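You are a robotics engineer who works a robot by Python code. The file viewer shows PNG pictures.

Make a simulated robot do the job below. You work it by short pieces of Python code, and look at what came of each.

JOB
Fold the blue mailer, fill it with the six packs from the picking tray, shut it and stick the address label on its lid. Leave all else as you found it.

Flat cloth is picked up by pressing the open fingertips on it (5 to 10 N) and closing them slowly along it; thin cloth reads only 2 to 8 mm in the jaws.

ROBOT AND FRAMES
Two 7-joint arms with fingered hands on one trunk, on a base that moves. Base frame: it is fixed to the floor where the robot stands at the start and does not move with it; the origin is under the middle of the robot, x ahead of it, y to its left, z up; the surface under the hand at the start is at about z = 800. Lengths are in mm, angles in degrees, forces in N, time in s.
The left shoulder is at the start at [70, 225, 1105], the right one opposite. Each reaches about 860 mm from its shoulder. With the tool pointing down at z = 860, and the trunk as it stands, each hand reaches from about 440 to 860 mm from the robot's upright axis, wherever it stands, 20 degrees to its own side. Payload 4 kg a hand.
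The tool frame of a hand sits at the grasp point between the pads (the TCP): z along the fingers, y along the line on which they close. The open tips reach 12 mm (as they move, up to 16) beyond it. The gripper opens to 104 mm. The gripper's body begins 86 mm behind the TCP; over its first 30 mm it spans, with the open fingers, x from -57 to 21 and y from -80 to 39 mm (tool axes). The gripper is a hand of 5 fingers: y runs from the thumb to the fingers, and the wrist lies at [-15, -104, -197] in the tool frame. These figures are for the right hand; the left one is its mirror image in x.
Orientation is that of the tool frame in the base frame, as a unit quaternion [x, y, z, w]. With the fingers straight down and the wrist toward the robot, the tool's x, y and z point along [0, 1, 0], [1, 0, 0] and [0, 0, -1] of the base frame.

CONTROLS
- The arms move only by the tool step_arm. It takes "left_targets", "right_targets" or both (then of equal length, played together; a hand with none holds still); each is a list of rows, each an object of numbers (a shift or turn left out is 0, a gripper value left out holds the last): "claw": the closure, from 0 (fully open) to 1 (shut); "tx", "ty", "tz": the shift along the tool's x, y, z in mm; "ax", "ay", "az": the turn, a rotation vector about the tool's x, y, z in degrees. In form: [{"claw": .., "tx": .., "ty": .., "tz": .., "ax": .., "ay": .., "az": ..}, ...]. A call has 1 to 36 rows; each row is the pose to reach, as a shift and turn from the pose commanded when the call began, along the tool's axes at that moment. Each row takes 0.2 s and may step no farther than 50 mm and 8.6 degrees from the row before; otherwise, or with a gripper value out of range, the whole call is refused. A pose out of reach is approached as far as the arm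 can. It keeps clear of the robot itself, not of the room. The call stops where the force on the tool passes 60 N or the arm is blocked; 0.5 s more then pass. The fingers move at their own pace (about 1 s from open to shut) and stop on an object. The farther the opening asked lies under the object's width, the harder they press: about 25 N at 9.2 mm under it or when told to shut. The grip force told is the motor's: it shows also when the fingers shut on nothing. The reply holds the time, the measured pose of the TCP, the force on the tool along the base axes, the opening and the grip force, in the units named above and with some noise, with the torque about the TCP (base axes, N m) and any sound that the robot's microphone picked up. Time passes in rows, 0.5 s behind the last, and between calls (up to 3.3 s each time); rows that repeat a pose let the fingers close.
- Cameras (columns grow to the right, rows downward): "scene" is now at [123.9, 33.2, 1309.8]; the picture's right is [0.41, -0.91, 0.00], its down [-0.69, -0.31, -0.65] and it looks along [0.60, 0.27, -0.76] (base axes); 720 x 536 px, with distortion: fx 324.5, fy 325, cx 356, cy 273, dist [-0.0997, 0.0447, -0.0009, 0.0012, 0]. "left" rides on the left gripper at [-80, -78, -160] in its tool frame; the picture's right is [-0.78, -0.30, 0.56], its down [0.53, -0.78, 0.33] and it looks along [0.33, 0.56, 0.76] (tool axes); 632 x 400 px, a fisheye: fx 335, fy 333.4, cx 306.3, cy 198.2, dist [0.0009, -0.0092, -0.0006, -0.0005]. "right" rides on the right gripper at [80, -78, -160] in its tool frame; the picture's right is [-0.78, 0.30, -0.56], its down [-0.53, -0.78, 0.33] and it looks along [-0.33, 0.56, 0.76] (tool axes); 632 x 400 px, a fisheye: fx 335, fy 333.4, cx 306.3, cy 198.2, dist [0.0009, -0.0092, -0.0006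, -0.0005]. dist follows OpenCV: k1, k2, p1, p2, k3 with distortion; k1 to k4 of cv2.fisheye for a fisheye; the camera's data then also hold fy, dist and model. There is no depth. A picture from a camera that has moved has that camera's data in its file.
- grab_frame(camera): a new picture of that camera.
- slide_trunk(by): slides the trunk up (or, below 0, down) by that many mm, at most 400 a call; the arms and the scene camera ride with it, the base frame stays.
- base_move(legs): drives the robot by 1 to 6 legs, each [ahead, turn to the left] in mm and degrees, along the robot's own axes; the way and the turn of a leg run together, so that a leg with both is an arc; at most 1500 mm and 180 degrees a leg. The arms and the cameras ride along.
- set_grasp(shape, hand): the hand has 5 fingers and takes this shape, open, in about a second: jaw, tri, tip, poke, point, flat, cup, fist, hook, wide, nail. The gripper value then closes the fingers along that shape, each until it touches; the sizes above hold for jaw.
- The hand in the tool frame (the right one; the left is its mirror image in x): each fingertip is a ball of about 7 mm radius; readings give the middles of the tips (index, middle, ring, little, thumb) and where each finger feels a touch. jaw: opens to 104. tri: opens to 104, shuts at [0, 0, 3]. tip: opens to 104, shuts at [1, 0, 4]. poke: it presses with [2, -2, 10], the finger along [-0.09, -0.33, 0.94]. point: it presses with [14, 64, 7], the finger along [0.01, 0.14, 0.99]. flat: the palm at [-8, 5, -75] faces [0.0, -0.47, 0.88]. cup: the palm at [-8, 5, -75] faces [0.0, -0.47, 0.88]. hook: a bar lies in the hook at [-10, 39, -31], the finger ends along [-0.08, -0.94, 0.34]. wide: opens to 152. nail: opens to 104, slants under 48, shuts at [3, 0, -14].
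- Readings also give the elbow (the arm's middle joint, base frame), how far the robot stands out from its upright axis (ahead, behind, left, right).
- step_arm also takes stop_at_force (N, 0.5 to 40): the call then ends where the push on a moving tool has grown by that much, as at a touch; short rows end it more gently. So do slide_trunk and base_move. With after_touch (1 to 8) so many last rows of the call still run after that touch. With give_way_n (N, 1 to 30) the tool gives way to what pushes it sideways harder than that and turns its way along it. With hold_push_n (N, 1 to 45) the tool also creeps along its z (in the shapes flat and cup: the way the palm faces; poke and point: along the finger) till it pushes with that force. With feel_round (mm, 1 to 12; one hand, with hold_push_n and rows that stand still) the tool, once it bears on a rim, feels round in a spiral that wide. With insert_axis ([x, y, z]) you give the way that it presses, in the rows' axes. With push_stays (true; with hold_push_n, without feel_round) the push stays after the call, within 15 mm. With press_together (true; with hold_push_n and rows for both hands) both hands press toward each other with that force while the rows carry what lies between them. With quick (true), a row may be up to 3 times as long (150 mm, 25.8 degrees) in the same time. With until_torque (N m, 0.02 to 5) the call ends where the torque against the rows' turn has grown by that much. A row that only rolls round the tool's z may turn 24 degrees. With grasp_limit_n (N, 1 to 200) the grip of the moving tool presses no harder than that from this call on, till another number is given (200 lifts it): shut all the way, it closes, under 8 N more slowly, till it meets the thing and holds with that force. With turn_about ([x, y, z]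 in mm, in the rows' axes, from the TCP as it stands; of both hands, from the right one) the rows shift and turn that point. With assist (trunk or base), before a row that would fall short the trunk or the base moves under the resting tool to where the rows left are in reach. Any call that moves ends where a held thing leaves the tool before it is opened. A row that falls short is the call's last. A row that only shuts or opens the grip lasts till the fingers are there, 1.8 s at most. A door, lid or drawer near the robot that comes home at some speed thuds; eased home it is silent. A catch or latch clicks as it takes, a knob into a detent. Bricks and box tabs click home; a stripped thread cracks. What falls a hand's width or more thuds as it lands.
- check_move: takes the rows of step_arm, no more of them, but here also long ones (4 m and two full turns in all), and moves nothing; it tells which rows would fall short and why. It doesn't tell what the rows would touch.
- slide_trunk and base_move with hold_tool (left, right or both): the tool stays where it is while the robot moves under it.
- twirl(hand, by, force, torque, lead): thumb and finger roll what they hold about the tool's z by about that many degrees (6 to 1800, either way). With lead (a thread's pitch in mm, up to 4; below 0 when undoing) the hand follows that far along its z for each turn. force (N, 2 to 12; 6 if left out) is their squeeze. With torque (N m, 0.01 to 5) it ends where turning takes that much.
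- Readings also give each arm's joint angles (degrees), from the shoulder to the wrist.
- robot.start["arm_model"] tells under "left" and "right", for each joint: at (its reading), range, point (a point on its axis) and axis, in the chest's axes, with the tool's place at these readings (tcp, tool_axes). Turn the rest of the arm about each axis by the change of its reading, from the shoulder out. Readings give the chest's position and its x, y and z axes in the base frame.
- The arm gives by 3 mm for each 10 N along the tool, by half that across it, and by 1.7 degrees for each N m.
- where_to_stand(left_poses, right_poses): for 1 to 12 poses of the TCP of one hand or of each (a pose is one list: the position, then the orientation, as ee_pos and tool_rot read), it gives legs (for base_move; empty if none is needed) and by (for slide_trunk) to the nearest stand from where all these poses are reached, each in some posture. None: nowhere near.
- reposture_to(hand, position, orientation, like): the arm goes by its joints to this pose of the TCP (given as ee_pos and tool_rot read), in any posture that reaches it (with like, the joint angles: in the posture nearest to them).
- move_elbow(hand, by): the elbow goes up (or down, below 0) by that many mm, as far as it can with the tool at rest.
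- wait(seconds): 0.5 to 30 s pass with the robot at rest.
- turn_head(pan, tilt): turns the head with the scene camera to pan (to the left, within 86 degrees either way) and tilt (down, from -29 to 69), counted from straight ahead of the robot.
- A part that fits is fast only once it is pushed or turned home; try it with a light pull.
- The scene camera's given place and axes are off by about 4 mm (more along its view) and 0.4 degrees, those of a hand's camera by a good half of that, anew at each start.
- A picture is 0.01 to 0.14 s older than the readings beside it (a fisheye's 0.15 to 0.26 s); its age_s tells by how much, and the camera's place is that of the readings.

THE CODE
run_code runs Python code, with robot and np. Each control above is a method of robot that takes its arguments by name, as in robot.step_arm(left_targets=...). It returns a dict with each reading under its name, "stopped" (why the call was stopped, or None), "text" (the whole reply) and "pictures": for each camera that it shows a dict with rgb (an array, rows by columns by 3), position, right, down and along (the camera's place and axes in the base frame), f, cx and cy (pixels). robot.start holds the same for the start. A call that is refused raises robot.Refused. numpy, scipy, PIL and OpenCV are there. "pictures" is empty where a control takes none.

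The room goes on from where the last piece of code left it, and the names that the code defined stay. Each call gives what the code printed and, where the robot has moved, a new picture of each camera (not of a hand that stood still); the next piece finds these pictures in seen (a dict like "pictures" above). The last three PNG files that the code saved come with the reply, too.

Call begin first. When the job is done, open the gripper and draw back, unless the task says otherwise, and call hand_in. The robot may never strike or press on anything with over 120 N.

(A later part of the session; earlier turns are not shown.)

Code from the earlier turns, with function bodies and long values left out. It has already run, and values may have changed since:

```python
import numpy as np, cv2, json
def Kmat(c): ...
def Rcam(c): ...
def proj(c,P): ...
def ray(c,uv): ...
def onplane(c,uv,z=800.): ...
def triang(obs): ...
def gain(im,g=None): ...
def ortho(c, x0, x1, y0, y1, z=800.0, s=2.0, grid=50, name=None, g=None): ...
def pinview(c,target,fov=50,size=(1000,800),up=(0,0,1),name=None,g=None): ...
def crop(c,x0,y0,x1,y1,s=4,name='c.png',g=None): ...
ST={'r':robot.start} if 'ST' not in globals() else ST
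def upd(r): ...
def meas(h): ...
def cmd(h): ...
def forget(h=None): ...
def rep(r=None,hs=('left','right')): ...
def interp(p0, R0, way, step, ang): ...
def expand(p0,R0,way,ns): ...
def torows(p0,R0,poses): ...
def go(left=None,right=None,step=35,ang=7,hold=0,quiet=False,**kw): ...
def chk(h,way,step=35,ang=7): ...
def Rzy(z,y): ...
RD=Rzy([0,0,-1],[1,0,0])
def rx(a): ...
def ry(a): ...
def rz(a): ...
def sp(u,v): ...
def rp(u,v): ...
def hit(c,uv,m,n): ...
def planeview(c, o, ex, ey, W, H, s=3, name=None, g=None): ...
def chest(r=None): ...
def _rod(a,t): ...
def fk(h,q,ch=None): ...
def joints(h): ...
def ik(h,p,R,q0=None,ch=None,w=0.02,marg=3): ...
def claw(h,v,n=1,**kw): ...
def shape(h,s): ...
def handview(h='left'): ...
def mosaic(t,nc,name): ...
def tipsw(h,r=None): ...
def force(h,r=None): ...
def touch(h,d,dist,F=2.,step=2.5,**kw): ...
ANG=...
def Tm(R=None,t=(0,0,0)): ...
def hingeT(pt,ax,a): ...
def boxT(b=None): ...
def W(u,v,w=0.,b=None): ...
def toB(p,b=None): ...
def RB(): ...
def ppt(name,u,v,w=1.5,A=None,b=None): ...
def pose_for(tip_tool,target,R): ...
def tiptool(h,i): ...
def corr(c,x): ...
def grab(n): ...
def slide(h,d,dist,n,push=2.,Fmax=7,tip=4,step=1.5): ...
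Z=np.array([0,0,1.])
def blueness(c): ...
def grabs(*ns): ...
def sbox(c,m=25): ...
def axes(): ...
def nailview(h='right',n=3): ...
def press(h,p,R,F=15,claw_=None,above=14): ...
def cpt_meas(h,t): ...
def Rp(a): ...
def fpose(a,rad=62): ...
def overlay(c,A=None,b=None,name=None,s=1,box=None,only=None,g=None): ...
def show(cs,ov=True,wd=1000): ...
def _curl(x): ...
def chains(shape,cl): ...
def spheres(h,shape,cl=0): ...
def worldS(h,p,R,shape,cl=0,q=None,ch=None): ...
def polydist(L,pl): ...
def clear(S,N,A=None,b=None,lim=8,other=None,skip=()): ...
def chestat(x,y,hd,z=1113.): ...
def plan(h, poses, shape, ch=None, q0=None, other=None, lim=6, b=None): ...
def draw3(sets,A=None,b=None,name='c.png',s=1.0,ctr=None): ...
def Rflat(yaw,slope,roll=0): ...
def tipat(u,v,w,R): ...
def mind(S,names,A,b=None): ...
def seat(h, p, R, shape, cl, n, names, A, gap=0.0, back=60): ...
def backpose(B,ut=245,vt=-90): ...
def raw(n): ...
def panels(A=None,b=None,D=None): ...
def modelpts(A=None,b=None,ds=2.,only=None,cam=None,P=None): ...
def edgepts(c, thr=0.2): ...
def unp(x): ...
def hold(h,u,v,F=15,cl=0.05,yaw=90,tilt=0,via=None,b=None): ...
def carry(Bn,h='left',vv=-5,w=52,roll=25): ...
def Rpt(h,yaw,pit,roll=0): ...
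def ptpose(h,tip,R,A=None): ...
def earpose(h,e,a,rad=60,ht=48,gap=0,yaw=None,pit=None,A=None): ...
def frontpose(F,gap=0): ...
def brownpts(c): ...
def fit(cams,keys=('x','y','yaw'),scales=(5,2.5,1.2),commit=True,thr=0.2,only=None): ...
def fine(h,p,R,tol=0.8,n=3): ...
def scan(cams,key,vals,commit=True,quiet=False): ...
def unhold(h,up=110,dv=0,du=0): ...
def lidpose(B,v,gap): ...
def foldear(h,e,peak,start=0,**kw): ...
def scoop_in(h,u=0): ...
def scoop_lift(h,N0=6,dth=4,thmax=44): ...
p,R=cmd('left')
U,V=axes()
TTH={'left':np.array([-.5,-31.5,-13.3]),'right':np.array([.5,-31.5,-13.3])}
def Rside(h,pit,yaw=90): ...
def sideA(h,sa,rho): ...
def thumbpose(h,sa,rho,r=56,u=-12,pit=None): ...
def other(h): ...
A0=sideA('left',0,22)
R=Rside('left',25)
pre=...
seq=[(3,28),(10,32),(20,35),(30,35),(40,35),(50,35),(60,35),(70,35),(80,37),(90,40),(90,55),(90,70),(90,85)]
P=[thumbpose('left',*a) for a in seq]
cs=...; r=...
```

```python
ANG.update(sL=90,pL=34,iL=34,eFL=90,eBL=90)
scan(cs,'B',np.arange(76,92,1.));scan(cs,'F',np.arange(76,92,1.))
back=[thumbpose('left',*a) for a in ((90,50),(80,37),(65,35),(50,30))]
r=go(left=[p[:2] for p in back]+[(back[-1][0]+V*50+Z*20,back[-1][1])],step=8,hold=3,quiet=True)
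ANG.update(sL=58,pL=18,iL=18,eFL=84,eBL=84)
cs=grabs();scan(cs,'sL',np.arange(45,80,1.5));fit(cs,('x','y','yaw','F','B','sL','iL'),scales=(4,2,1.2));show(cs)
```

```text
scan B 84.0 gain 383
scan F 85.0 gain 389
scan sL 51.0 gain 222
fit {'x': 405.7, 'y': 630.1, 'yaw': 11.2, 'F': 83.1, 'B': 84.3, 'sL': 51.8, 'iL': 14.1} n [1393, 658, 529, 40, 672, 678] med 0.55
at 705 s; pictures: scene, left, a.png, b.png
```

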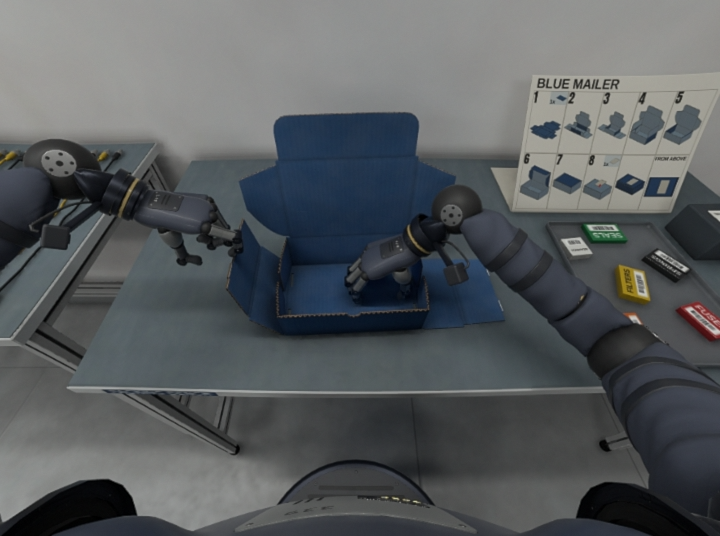

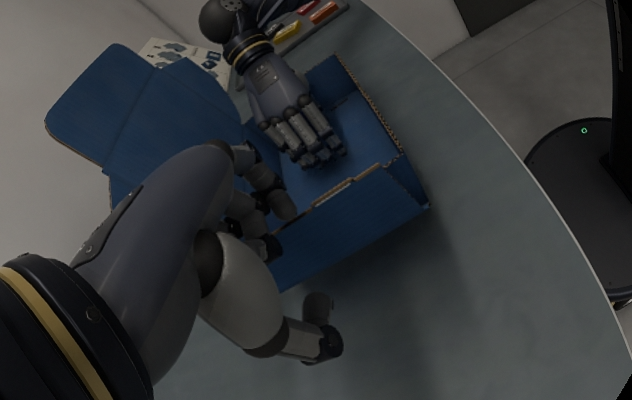

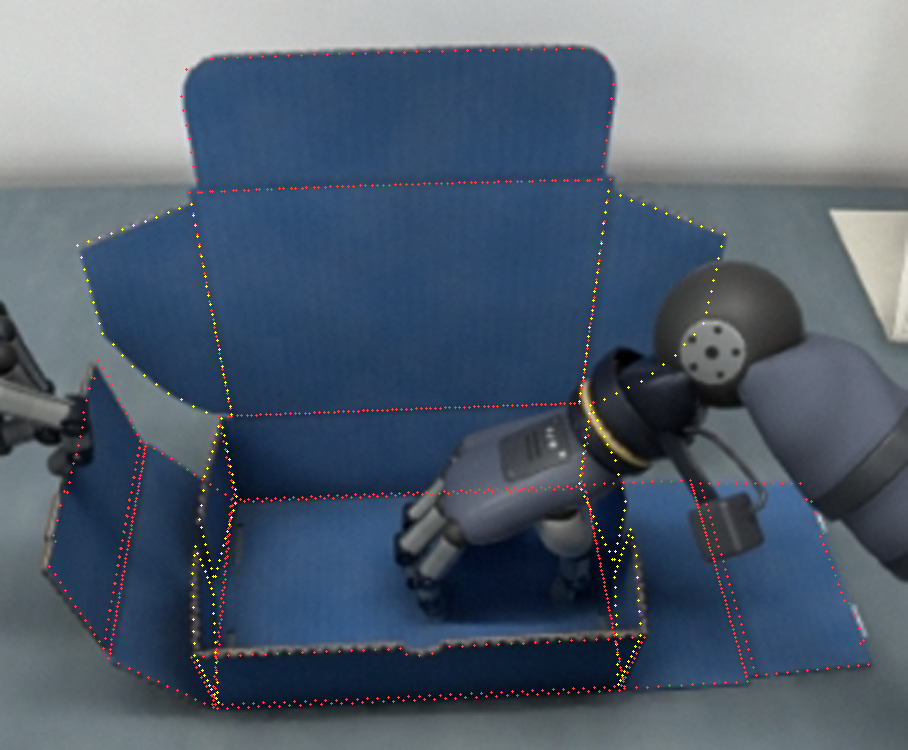

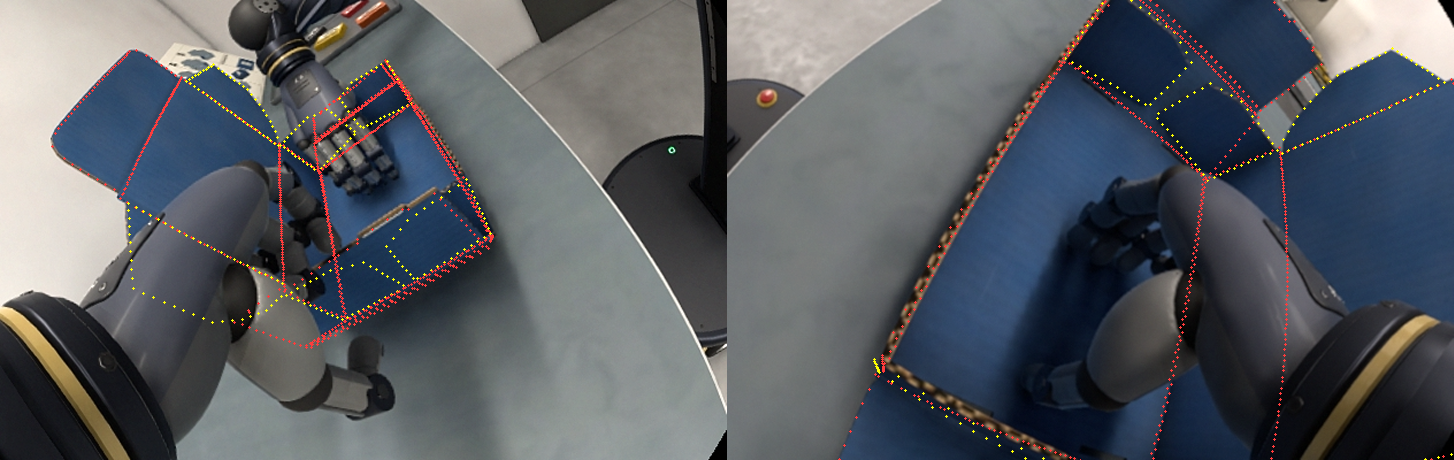

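```python
U,V=axes()
def jawpose(h,th,fi,u,A=None,opening=None):
    # th, fi: (d,w) of thumb and finger tip middles, d counted outward from the box's middle
    s=1 if h=='left' else -1
    th=np.array(th,float);fi=np.array(fi,float);e=fi-th;L=np.linalg.norm(e);e/=L
    pit=np.degrees(np.arctan2(e[1],-e[0]));R=Rside(h,pit)
    op=L-14.6 if opening is None else opening
    p=pose_for([0,-(op/2+7.3),3.],W(u,s*th[0],th[1]),R)
    return (p,R,float(np.clip(1-op/104,0,1)),A)
def fingerpt(h,sa,rho,r):
    s=1 if h=='left' else -1;n='L' if h=='left' else 'R'
    q=toB(ppt('i'+n,0,s*(209.7+r),-7.3,sideA(h,sa,rho)));return np.array([s*q[1],q[2]])
def rollplan(h,s0,r0,u=-12,r=52):
    e55=np.array([np.cos(np.radians(52)),-np.sin(np.radians(52))])
    out=[];f=fingerpt(h,s0,r0,r)
    A0=sideA(h,s0,r0)
    out.append(jawpose(h,f+[35,10]+e55*98,f+[35,10],u,A0));out.append(jawpose(h,f+[10,0]+e55*98,f+[10,0],u,A0))
    for sa,rho in [(s0,r0),(s0+8,r0+6),(70,r0+8),(80,r0+10),(88,r0+14)]:
        f=fingerpt(h,sa,rho,r);out.append(jawpose(h,f+e55*98,f,u,sideA(h,sa,rho)))
    B=[]
    for rho in list(range(60,181,5)):
        f=fingerpt(h,90,rho,r);th=[135.,np.interp(rho,[60,90,135,160,180],[42,44,42,35,30])]
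        B.append(jawpose(h,th,f,u,sideA(h,90,rho)))
    return out,B
PA,PB=rollplan('left',52,32)
AE=dict(eFL=90,eBL=90)
plan('left',PA+[(*p[:3],{**p[3],**AE}) for p in PB[::3]],'jaw',other=other('left'),lim=3)
print([round((1-p[2])*104) for p in PA+PB])
draw3([worldS('left',*PB[i][:2],'jaw',PB[i][2]) for i in (6,24)]+[other('left')],A=PB[6][3],s=1.,ctr=(0,80,140))
```

```text
[344, 881, 893] [19, 59, -22, 84, 150, -80, -92]  
[349, 856, 883] [19, 57, -24, 86, 149, -77, -92]  
[351, 847, 883] [20, 56, -24, 88, 148, -76, -92]  iL:idx3=0 iL:mid3=-1 iL:rng3=2
[355, 824, 891] [20, 55, -25, 91, 147, -72, -90]  iL:idx3=0 iL:mid3=-1 iL:rng3=2
[360, 800, 896] [22, 54, -26, 94, 145, -68, -88]  iL:idx3=0 iL:mid3=-1 iL:rng3=3
[365, 776, 897] [23, 52, -28, 96, 143, -65, -86]  iL:idx3=0 iL:mid3=-1 iL:rng3=3
[369, 755, 892] [24, 50, -30, 97, 141, -63, -85]  iL:idx3=0 iL:mid3=-1
[372, 737, 882] [22, 46, -30, 95, 142, -62, -88]  sL:thb3=0 iL:idx3=-1 iL:mid3=-1
[373, 733, 877] [27, 49, -35, 99, 134, -59, -80]  eFL:thb3=3 sL:thb3=0 iL:idx3=-1 iL:mid3=-1 iL:rng3=3
[374, 730, 871] [33, 51, -40, 102, 125, -57, -71]  eFL:thb3=3 sL:thb3=0 iL:idx3=-1 iL:mid3=-1 iL:rng3=3
[374, 729, 864] [39, 52, -45, 105, 115, -57, -61]  eFL:thb3=3 sL:thb3=-1 iL:idx3=-1 iL:mid3=-1 iL:rng3=3
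[374, 730, 857] [44, 51, -49, 106, 106, -60, -52]  eFL:thb3=3 sL:thb3=-1 iL:idx3=-1 iL:mid3=-1 iL:rng3=3
[373, 732, 850] [50, 50, -54, 108, 97, -65, -43]  eFL:thb3=3 sL:thb3=-1 iL:idx3=-1 iL:mid3=-1 iL:rng3=2
[372, 736, 842] [53, 48, -56, 108, 92, -68, -39]  eFL:thb3=3 sL:thb3=0 iL:idx3=-1 iL:mid3=-1 iL:rng3=2
[371, 742, 836] [55, 47, -59, 108, 89, -72, -35]  sL:thb3=0 iL:idx3=-1 iL:mid3=-1 iL:rng3=2
[370, 748, 832] [56, 46, -60, 108, 86, -74, -34]  sL:thb3=0 iL:idx3=0 iL:mid3=0 iL:rng3=1
[83, 83, 83, 83, 83, 83, 83, 78, 77, 75, 73, 71, 69, 67, 65, 63, 61, 58, 56, 53, 50, 47, 44, 41, 38, 34, 31, 27, 23, 19, 14, 10]
at 705 s; pictures: c.png
```

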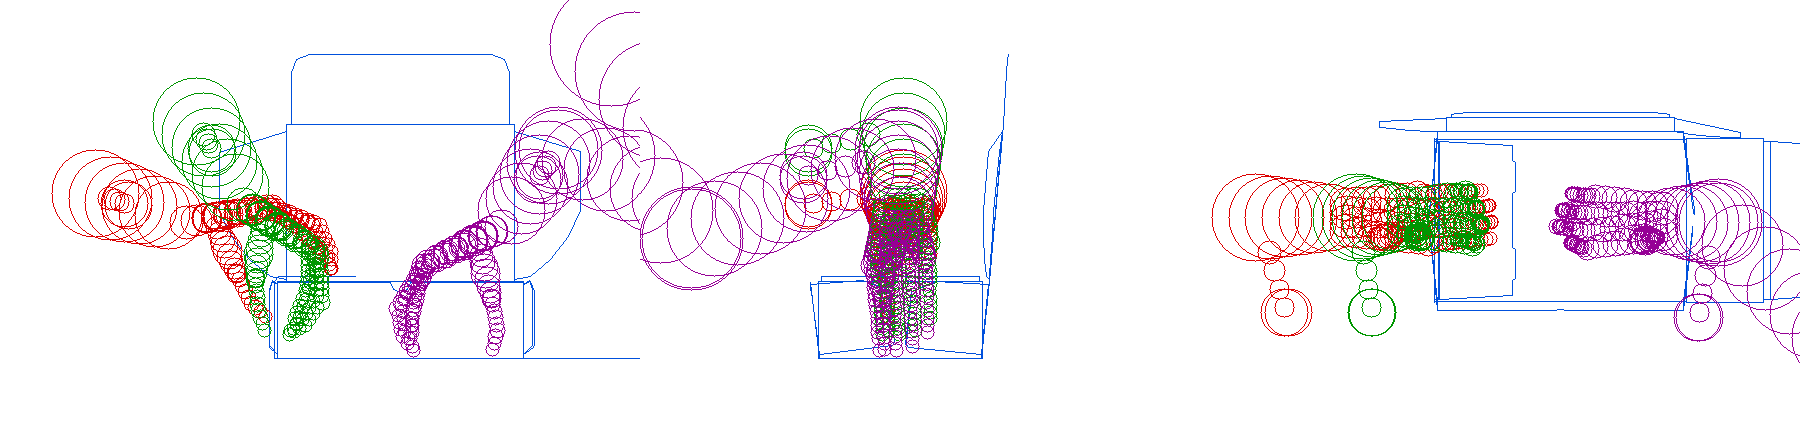

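```python
def rollB(h,rhos,u=-12,r=52,dth=135.):
    out=[];last=None
    for rho in rhos:
        f=fingerpt(h,90,rho,r);th=[dth,np.interp(rho,[60,90,135,160,180],[42,44,42,35,30])]
        op=np.linalg.norm(f-th)-14.6
        if last is not None and abs(op-last)<3.3: op=last
        last=op;out.append(jawpose(h,th,f,u,sideA(h,90,rho),opening=op))
    return out
p,R=cmd('left');go(left=[(p+V*35+Z*15,R)],quiet=True)
shape('left','jaw')
r=go(left=[PA[0][:3]],step=15,hold=3,quiet=True,grasp_limit_n=25)
r=go(left=[p[:2] for p in PA[1:]],step=6,hold=1,quiet=True);print(toB(tipsw('left'))[[0,1,4]].ravel(),force('left'),r.get('left_touch'))
PB=rollB('left',np.arange(60,112,2.5))
r=go(left=[p[:3] for p in PB],step=5,ang=3,hold=3,quiet=True);print(toB(tipsw('left'))[[0,1,4]].ravel(),force('left'),r.get('left_touch'),r['left_gripper_width'],r['left_gripper_force'])
ANG.update(PB[-1][3],eFL=90,eBL=90);cs=grabs();fit(cs,('F','B'),scales=(3,1.5));show(cs)
```

```text
[-18.   96.5 127.3   0.2  95.6 127.3 -12.1 158.   48.9] [-0.1  1.1  0.5] [None, [8.6, 49.7, 12.1], None, None, None]
[-17.8  68.6  73.4  -1.7  69.   73.9 -12.  135.   44.2] [-0.8 -0.   2.3] [[-6.6, 31.7, 8.3], [10.3, 33.2, 9.1], [27.2, 28.7, 4.4], None, None] 57.5 0.3
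fit {'F': 84.3, 'B': 84.2} n [1178, 914, 459, 70, 567, 696] med 0.62
at 721 s; pictures: scene, left, a.png, b.png
```

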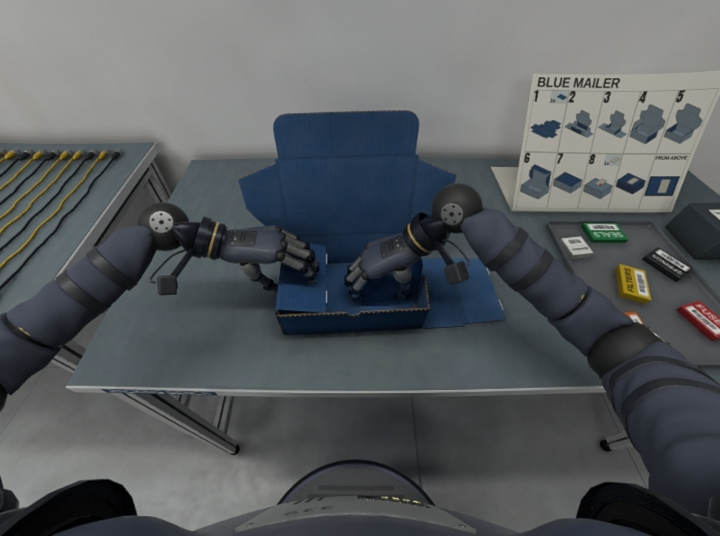

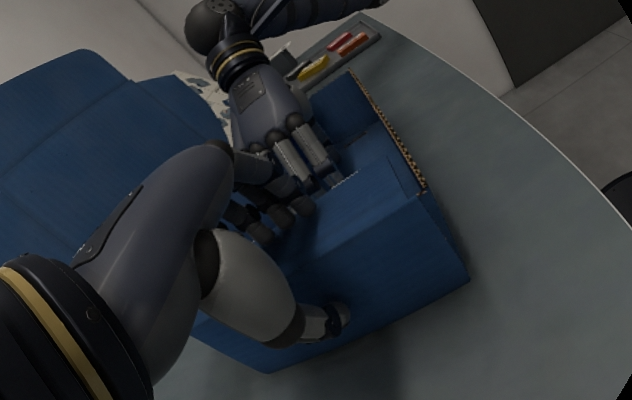

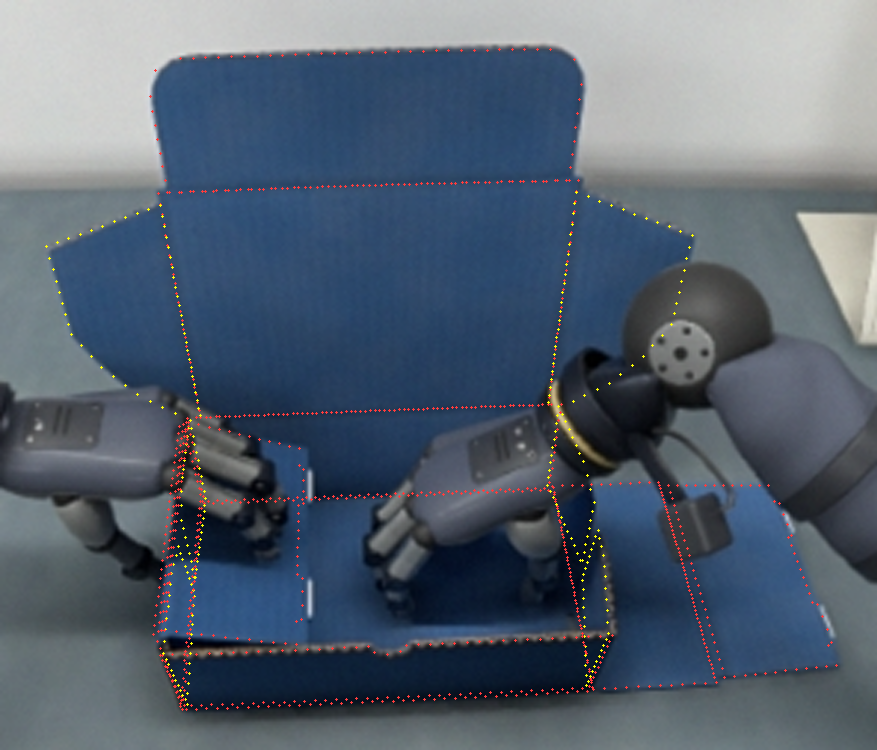

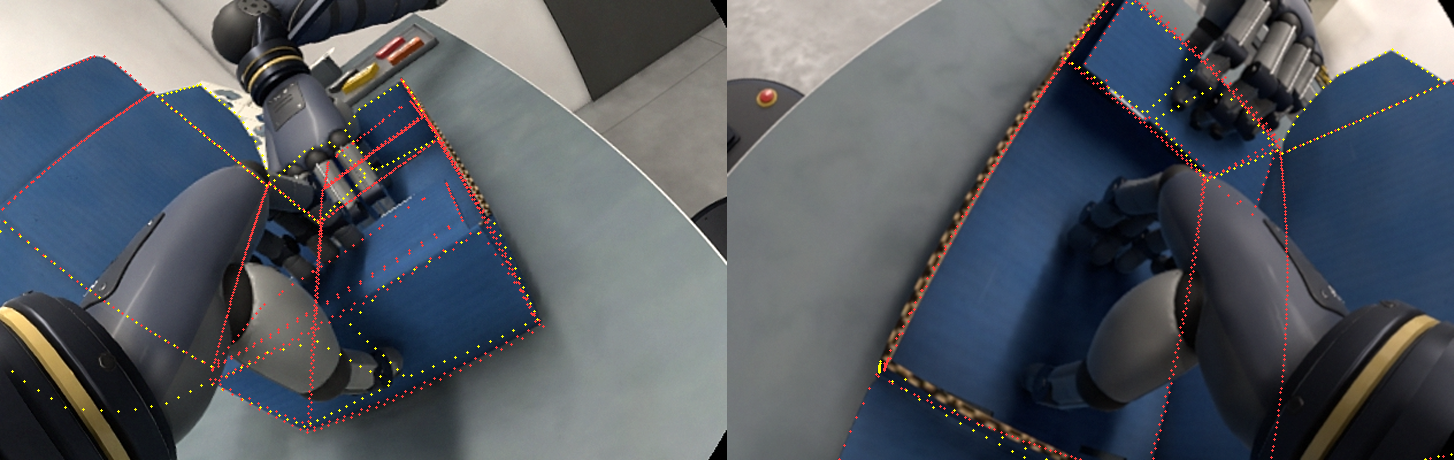

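```python
def st(h):
    r=ST['r'];print(toB(tipsw(h))[[0,1,4]].ravel(),'F',force(h),'touch',[i for i,t in enumerate(r.get(h+'_touch') or []) if t],'w',r[h+'_gripper_width'],'g',r[h+'_gripper_force'],r['stopped'],[l for l in r['text'].split('\n') if 'sound' in l or 'click' in l or 'heard' in l or 'microphone' in l])
for rh in (np.arange(112.5,141,2.5),np.arange(142.5,166,2.5)):
    PB=rollB('left',rh)
    r=go(left=[p[:3] for p in PB],step=5,ang=3,hold=3,quiet=True);st('left')
    if np.linalg.norm(force('left'))>10: break
ANG.update(PB[-1][3]);cs=grabs();fit(cs,('F','B'),scales=(3,1.5));show(cs,ov=False)
```

```text
[-18.9  77.1  47.1  -1.6  74.5  46.9 -13.  132.7  40.8] F [0.4 0.6 2.5] touch [0, 2, 4] w 44.4 g 0.5 None []
[-18.   96.1  31.5  -0.3  95.3  31.7 -11.5 132.5  35.6] F [-0.4  1.8  5.4] touch [0, 4] w 25.5 g 3.6 None []
fit {'F': 84.0, 'B': 85.4} n [1155, 492, 413, 55, 906, 666] med 0.69
at 727 s; pictures: scene, left, a.png, b.png
```

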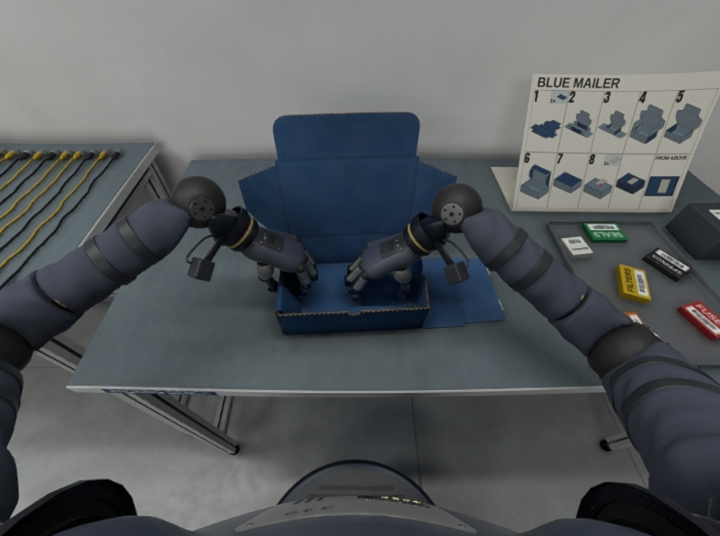

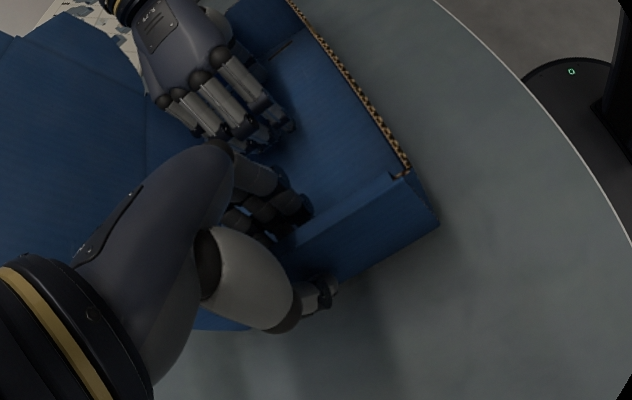

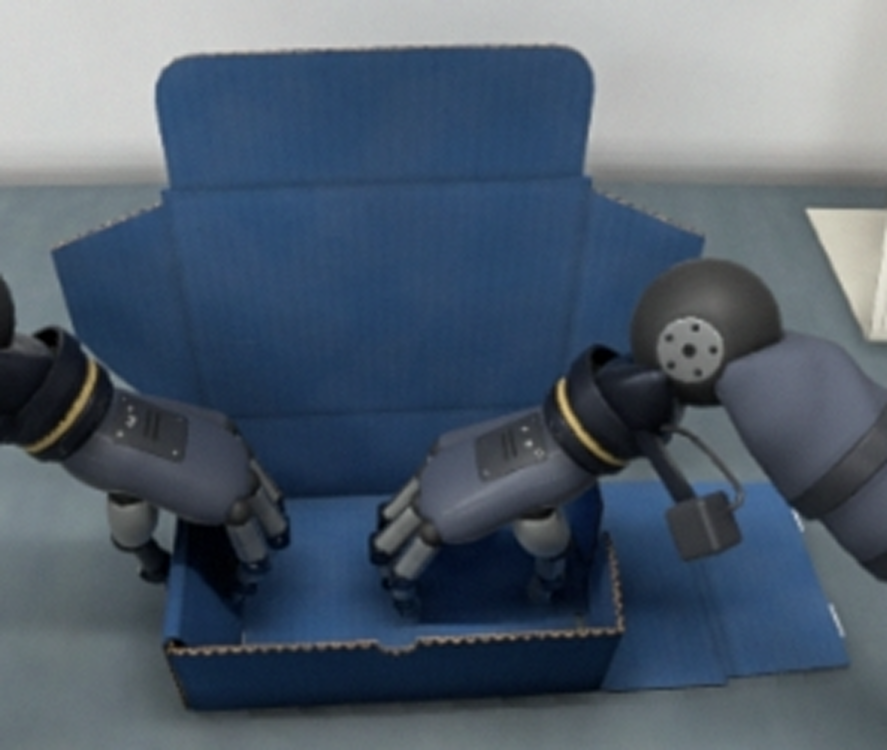

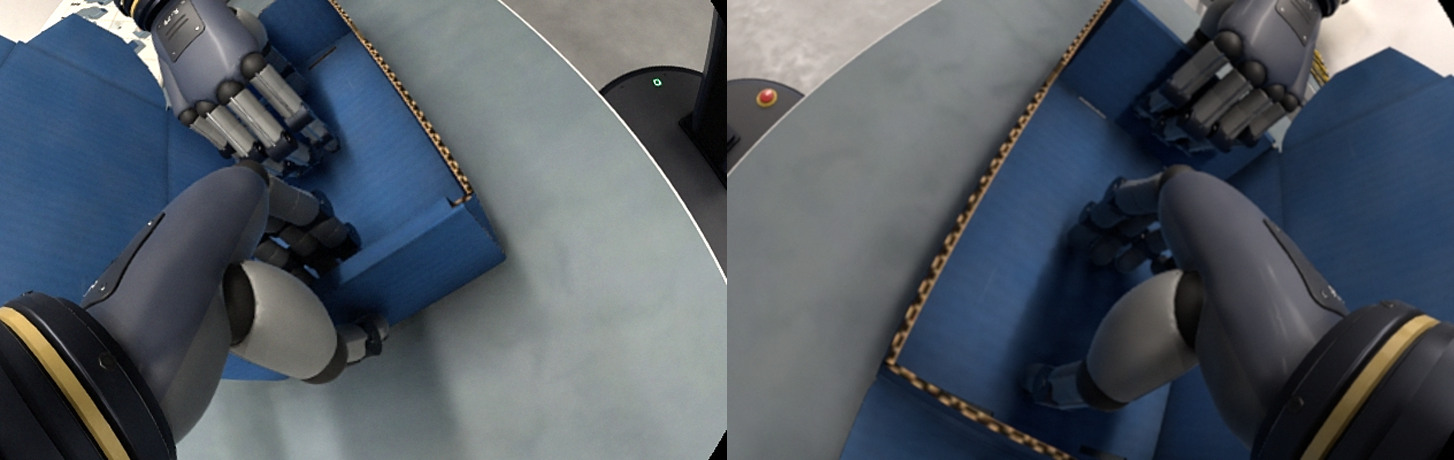

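```python
for rho in (169,173,177,180):
    PB=rollB('left',[rho],dth=134.)
    r=go(left=[p[:3] for p in PB],step=3,ang=3,hold=3,quiet=True);st('left')
rep()
cs=grabs();show(cs,ov=False)
```

```text
[-19.1 100.   29.5  -1.7  98.9  29.2 -12.7 132.1  32.2] F [0.4 0.5 2.8] touch [0, 1, 2, 4] w 23.1 g 14.9 None []
[-18.2 101.6  29.8  -1.5  99.4  29.1 -12.7 132.6  32.7] F [-0.4 -1.1  5. ] touch [0, 1, 2, 4] w 21.2 g 16.1 None []
[-18.2 102.8  30.   -1.2 102.   29.2 -12.9 131.6  33.4] F [ 0.9 -2.3  6.3] touch [0, 1, 2, 4] w 18.6 g 19.4 None []
[-17.1 104.9  28.7  -1.5 104.5  29.1 -12.  131.9  32.6] F [ 0.9 -2.6  8.7] touch [0, 1, 2, 4] w 16.5 g 20.3 None []
t=732.7 stopped=None
  left p=[370.2 745.2 833.9] F=[ 1.  -3.5  8.8] w=16.5 g=20.3
  right p=[400.7 575.1 814.3] F=[ 0.   0.2 17.6] w=66.0 g=0.3
  | left_mean force: [0.86, -2.63, 8.7]
  | left_touch: [[-5.5, 11.2, 3.9], [10.6, 10.8, 4.3], [26.8, 10.1, 0.3], -, [-0.7, -7.7, 2.0]]
  | right_mean force: [0.43, 0.45, 18.0]
  | right_still pressing with: 18
  | right_touch: [[10.1, 43.0, 10.5], [-8.0, 39.2, 11.1], -, -, [4.3, -47.2, 11.0]]
  | left joints allow a turn about the tool's z of: [160.0, -170.0]
at 733 s; pictures: scene, left, a.png, b.png
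```

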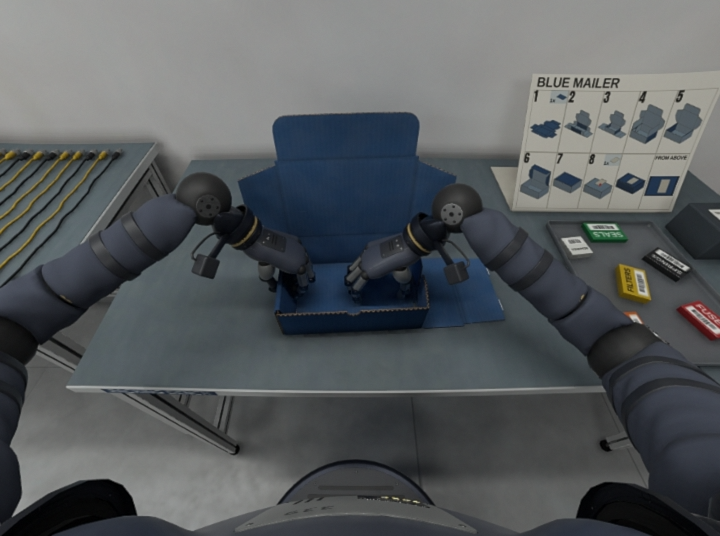

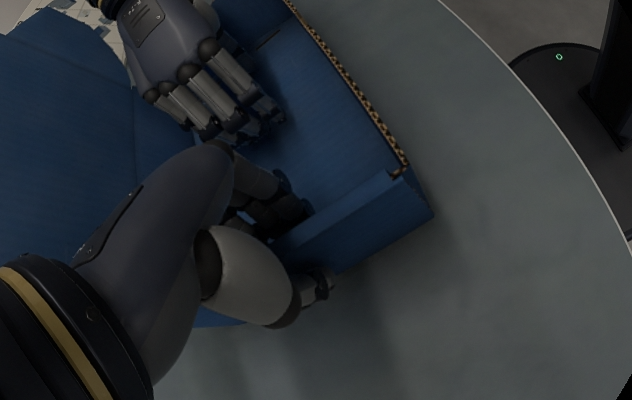

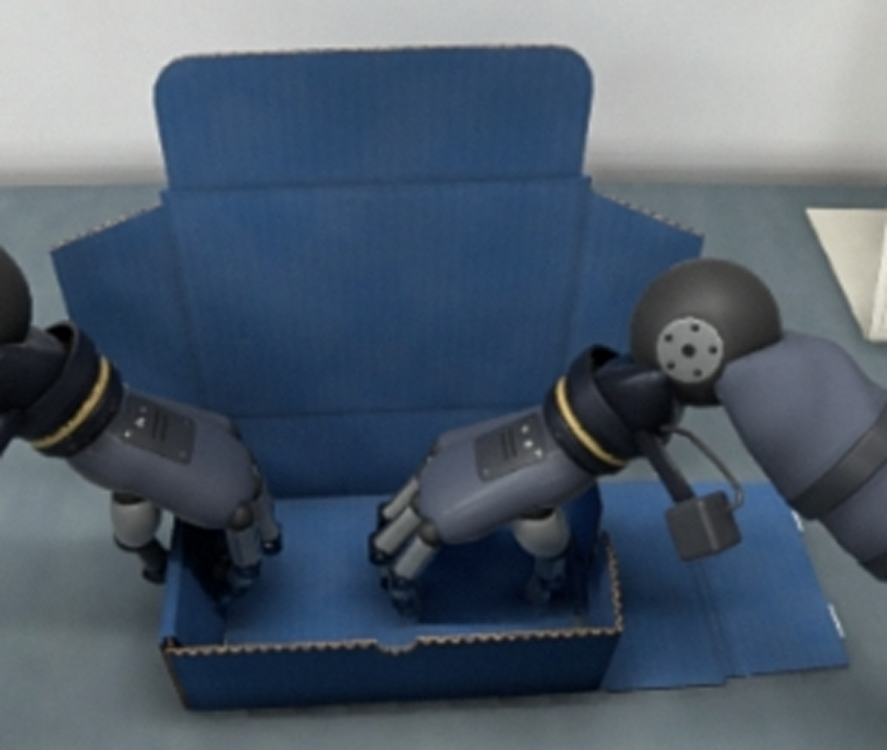

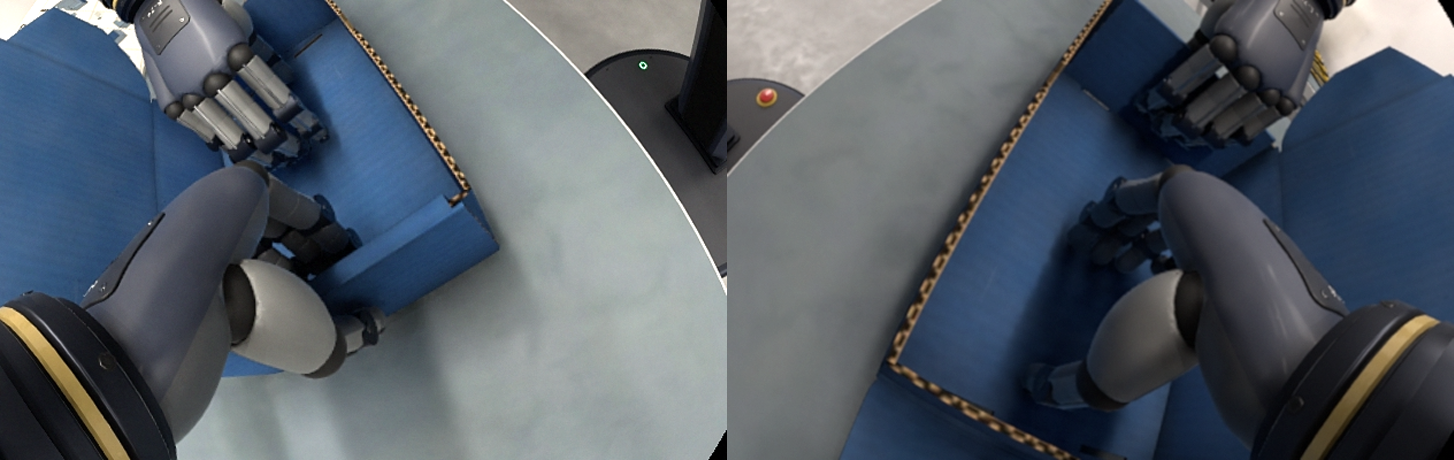

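```python
p,R=cmd('left')
r=go(left=[(p+Z*3.5,R)],step=1.5,hold=3,quiet=True);st('left')
p,R=cmd('left')
r=go(left=[(p+V*1,R,.945)],hold=4,quiet=True);st('left');rep()
```

```text
[-19.1 106.4  29.8  -2.4 106.1  30.3 -12.9 133.6  33.9] F [ 3.1 -2.9  2.5] touch [0, 1, 2, 4] w 16.3 g 19.9 None []
[-19.5 112.4  29.8  -2.6 111.4  29.6 -12.4 130.9  33.3] F [0.6 2.1 1.8] touch [0, 1, 2, 4] w 10.9 g 16.0 None []
t=735.6 stopped=None
  left p=[369.3 748.5 834.2] F=[0.6 2.3 2.6] w=10.9 g=16.0
  right p=[400.8 575.6 814.3] F=[ 0.2  0.1 18.2] w=66.1 g=0.8
  | left_mean force: [0.55, 2.06, 1.79]
  | left_touch: [[-6.6, 6.2, 3.9], [11.1, 7.7, 4.0], [27.2, 6.9, 0.1], -, [0.4, -2.8, 1.4]]
  | right_mean force: [0.1, -0.76, 18.8]
  | right_still pressing with: 18
  | right_touch: [[10.2, 43.5, 10.7], [-9.3, 37.6, 11.3], -, -, [4.2, -48.0, 11.1]]
  | left joints allow a turn about the tool's z of: [160.0, -170.0]
at 736 s; pictures: scene, left
```

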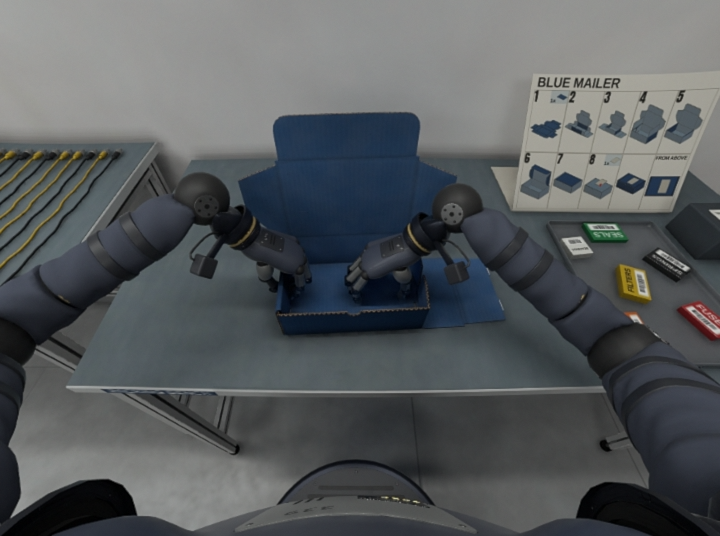

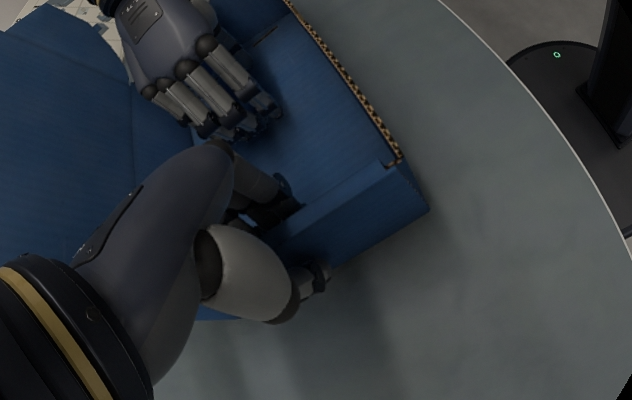

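```python
r=claw('left',1,n=3);st('left')
for i in range(3):
    p,R=cmd('left');r=go(left=[(p-Z*1.2,R)],hold=3,quiet=True);st('left')
    if force('left')[2]>8: break
print(r['text'])
c=grab('right');crop(c,280,0,520,170,s=5,name='a.png',g=3.5)
```

```text
[-20.  111.9  29.7  -2.4 111.   29.5 -12.8 130.5  32.6] F [0.  1.5 1.8] touch [0, 1, 2, 4] w 9.6 g 24.6 None []
[-19.3 112.7  29.4  -2.4 112.3  29.5 -12.7 130.4  32.6] F [1.1 2.4 3.5] touch [0, 1, 2, 4] w 9.2 g 25.3 None []
[-19.4 112.7  29.3  -2.5 112.4  29.4 -12.8 130.4  32.5] F [2.4 1.8 4.8] touch [0, 1, 2, 4] w 9.2 g 25.1 None []
[-19.3 112.5  29.3  -2.4 112.1  29.4 -12.7 130.2  32.5] F [0.6 3.2 7.3] touch [0, 1, 2, 4] w 9.2 g 24.9 None []
clock: 739.3
left_ee_pos: [369.7, 747.8, 833.9]
left_tool_rot: [0.994, 0.098, -0.008, -0.055]
left_wrist_force: [0.4, 3.7, 7.1]
left_mean force: [0.61, 3.21, 7.33]
left_ft_torque: [-0.01, 0.0, -0.03]
left_gripper_width: 9.2
left_gripper_force: 24.9
left_shape: jaw
left_fingertips: [[-6.8, 10.3, 3.2], [10.1, 10.7, 3.0], [26.5, 10.4, -0.9], [43.1, 10.2, -13.3], [-0.2, -7.6, 2.0]]
left_touch: [[-7.1, 6.3, 2.3], [10.7, 5.4, 2.9], [27.5, 6.1, -1.1], -, [-0.5, -4.4, 0.6]]
left_joint angles: [55.3, 45.5, -58.4, 107.9, 85.8, -76.1, -33.3]
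left_elbow: [141.6, 1037.9, 981.8]
right_ee_pos: [400.7, 575.5, 814.3]
right_tool_rot: [-0.095, 0.995, 0.003, 0.002]
right_wrist_force: [0.0, -0.9, 17.3]
right_mean force: [-0.05, -0.08, 18.4]
right_still pressing with: 18
right_ft_torque: [-0.08, 0.02, -0.01]
right_gripper_width: 66.1
right_gripper_force: 0.6
right_shape: jaw
right_fingertips: [[6.0, 40.6, 3.6], [-11.5, 39.0, 3.2], [-27.4, 41.5, -0.7], [-42.5, 43.0, -13.9], [0.1, -42.5, 2.5]]
right_touch: [[9.8, 43.3, 10.4], [-8.2, 38.1, 11.2], -, -, [3.7, -49.0, 10.5]]
right_joint angles: [46.6, 29.2, -49.7, 101.2, 78.3, -80.0, -39.1]
right_elbow: [273.5, 227.6, 917.4]
left joints allow a turn about the tool's z of: [160.0, -170.0]
trunk travel left (down, up): [-609.0, 331.0]
robot x, y, heading: [-66.2, 555.8, 8.0]
stands out: [539.0, 270.0, 527.0, 451.0]
chest position: [-69.8, 555.6, 1112.9]
chest axes: [[0.9906, 0.1369, 0.002], [-0.1369, 0.9906, -0.0004], [-0.0021, 0.0001, 1.0]]
head pan, tilt: [-0.1, 52.0]
at 739 s; pictures: scene, a.png
```

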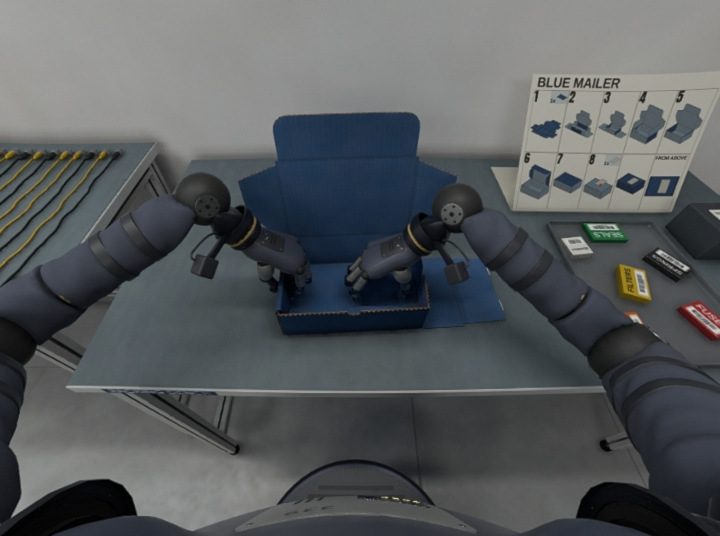

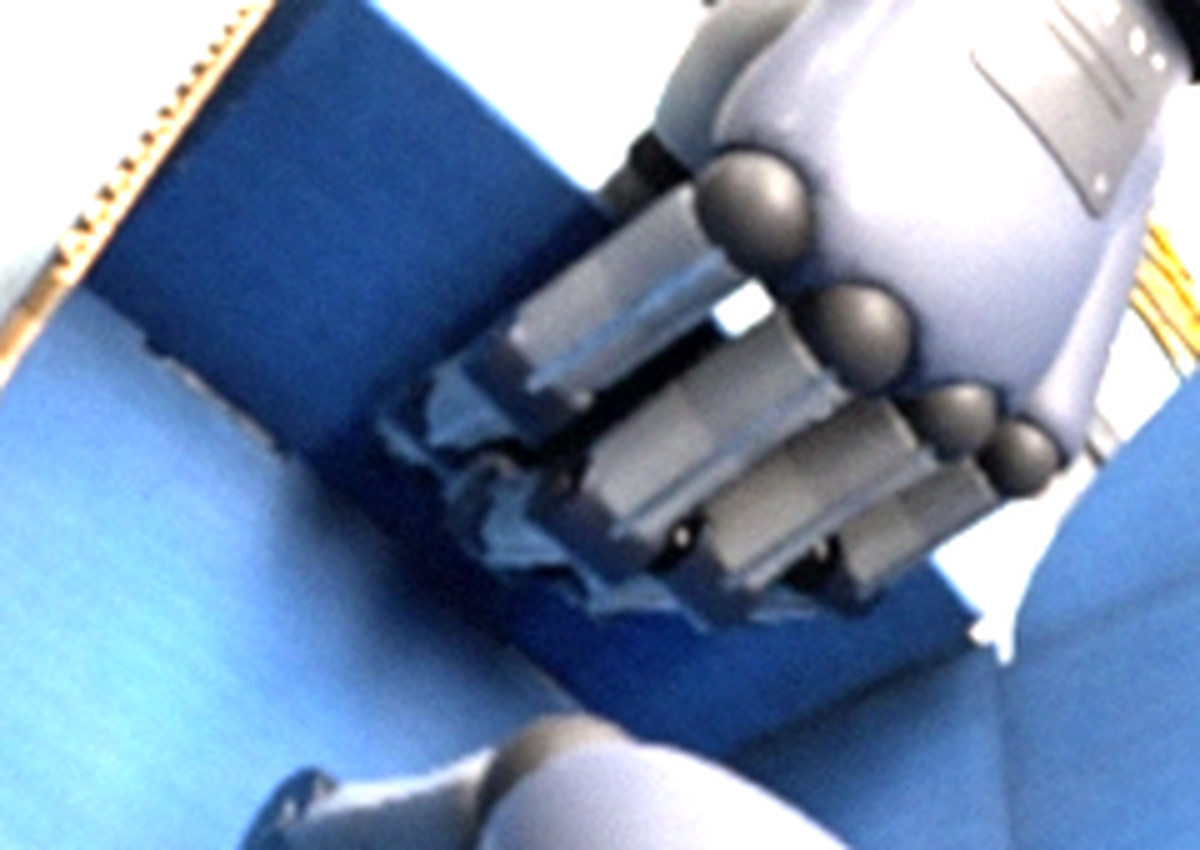

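```python
LOG=[]
def upd(r):
    ST['r']=r;LOG.append(r['text'])
    known=('clock','stands out','chest','head pan','trunk travel','robot x','left','right','stopped','at ')
    for l in r['text'].split('\n'):
        if not l.startswith(known): print('   >>>',l)
    return r
p,R=cmd('left');r=go(left=[(p+Z*3.5+V*1,R)],hold=2,quiet=True);st('left')
for v in (.88,.82,.7):
    r=claw('left',v,n=3);st('left')
c=grab('right');crop(c,280,0,520,170,s=5,name='a.png',g=3.5)
```

```text
[-19.5 113.1  29.8  -1.6 111.6  30.  -12.9 130.7  33. ] F [3.1 0.3 2. ] touch [0, 1, 2, 4] w 8.7 g 25.0 None []
   >>> heard: click, click
[-20.8 111.4  27.4  -2.6 110.7  27.3 -13.2 134.4  32.2] F [ 1.4 -0.6  1. ] touch [0, 1] w 13.1 g 0.1 None ['heard: click, click']
   >>> heard: click, click
[-19.9 109.3  26.8  -2.9 108.2  26.5 -13.6 141.3  31.6] F [-0.1 -0.1 -0.2] touch [] w 17.7 g 0.1 None ['heard: click, click']
[-19.7 101.9  25.5  -2.7 101.6  25.2 -13.6 147.3  31.9] F [-0.  -0.1 -0.1] touch [] w 29.1 g 0.0 None []
at 744 s; pictures: scene, left, a.png
```

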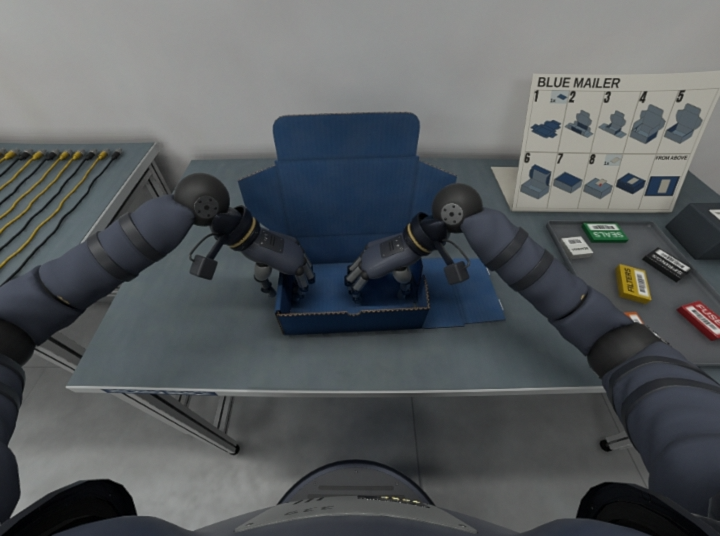

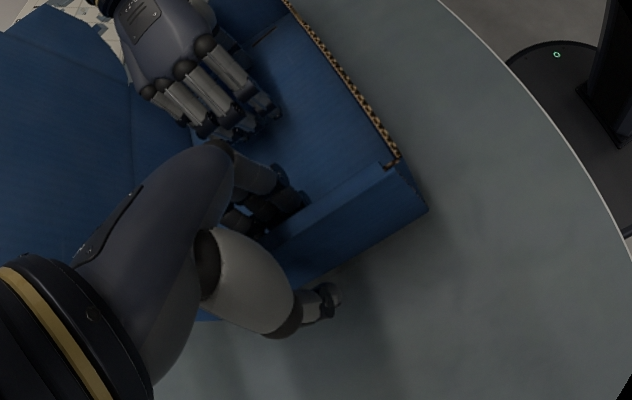

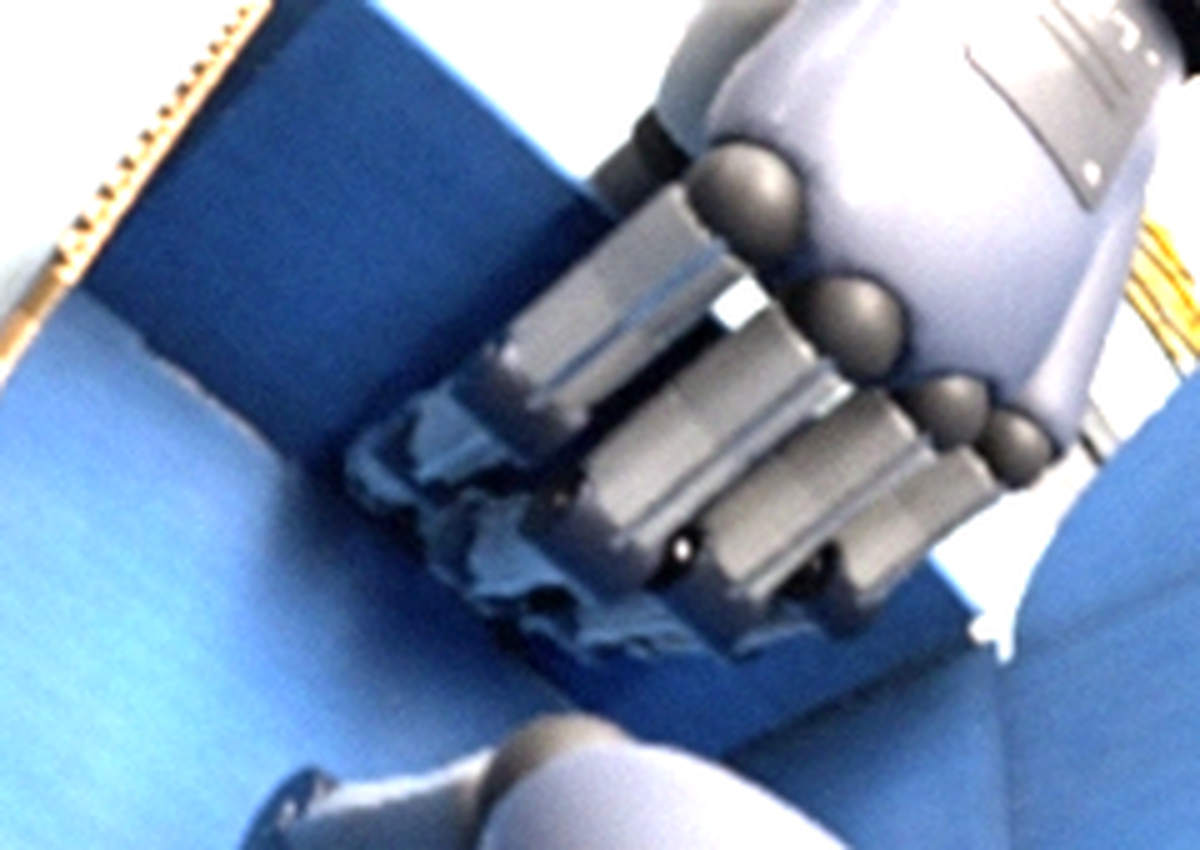

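```python
ANG.update(sL=90,pL=90,iL=90,eFL=90,eBL=90);U,V=axes()
p,R=cmd('left');go(left=[(p+Z*40,R),(p+Z*100,R)],step=15,quiet=True)
unhold('right',up=125,du=-5,dv=-10)
go(right=[(W(0,-270,150),Rside('right',6))],hold=2,quiet=True)
cs=grabs();fit(cs,('x','y','yaw','F','B'));U,V=axes();show(cs)
hold('left',-12,50,F=18,cl=.35)
go(right=[(W(0,-275,90),Rside('right',6))],quiet=True)
shape('right','nail');claw('right',.54,n=5)
cs=grabs();fit(cs,('x','y','yaw'));U,V=axes()
r=scoop_in('right')
```

```text
fit {'x': 403.6, 'y': 630.2, 'yaw': 11.5, 'F': 85.4, 'B': 85.2} n [1202, 813, 865, 2, 805, 330] med 0.49
hold left [-19.2   8.1   9.5  -2.4   9.1  10.1 -13.1  91.6  11.3] [-0.5, 0.9, 18.3] None
fit {'x': 405.1, 'y': 629.4, 'yaw': 11.2} n [1223, 571, 1034, 35, 857, 227] med 0.54
t=764.2 stopped=stopped in row 2 (right hand): the force on the tool changed by as much as was asked; the commanded pose now lies on the row's line, as far along as the tool got
  right p=[459.2 364.  797.2] F=[-1.1  0.1  0.7] w=48.7 g=0.1
  | left_still pressing with: 18
  | left_touch: [[-8.6, 42.9, 10.9], [7.7, 39.3, 10.3], -, -, [-3.8, -47.9, 10.7]]
  | right_touch: [-, -, -, -, [-2.6, -27.9, -6.7]]
  | right joints allow a turn about the tool's z of: [150.0, -120.0]
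  | stopped in row 2 (right hand): the force on the tool changed by as much as was asked; the commanded pose now lies on the row's line, as far along as the tool got
[   0.4 -241.3   12.7    0.4 -304.3    8.2]
0 [   0.4 -240.5   12.7    0.3 -303.6    8.2] F [ 0.2 -1.2  3. ] [None, None, None, None, [-2.8, -27.6, -6.2]]
1 [   0.9 -234.3   11.8    1.  -297.4    7.3] F [-0.  -0.4  2.7] [None, None, None, None, [-2.7, -28.6, -5.2]]
2 [   1.4 -235.4   11.9    1.4 -298.4    7.2] F [-0.3 -2.1  3.4] [None, None, None, None, [-2.8, -28.1, -6.1]]
3 [   2.6 -233.1   11.5    3.7 -294.5    6.8] F [-0.8 -1.   2.2] [None, None, None, None, [-2.8, -31.0, -6.6]]
4 [   0.4 -230.4   12.8    1.3 -293.3    7.8] F [-0.5 -1.8  3. ] [None, None, None, None, [-2.9, -28.2, -6.5]]
5 [   1.6 -227.5   12.1    2.4 -290.4    7.1] F [ 0.  -1.8  3.3] [None, None, None, None, [-2.9, -28.6, -7.2]]
6 [   1.2 -226.9   11.8    2.1 -289.8    6.8] F [ 0.9 -1.8  3.6] [None, None, None, None, [-0.9, -26.7, -5.8]]
7 [   1.  -226.9   11.6    1.6 -289.8    6.8] F [ 1.1 -5.4  2.6] [None, None, None, None, [-1.6, -26.7, -6.1]]
at 773 s; pictures: scene, right, left, a.png, b.png
```

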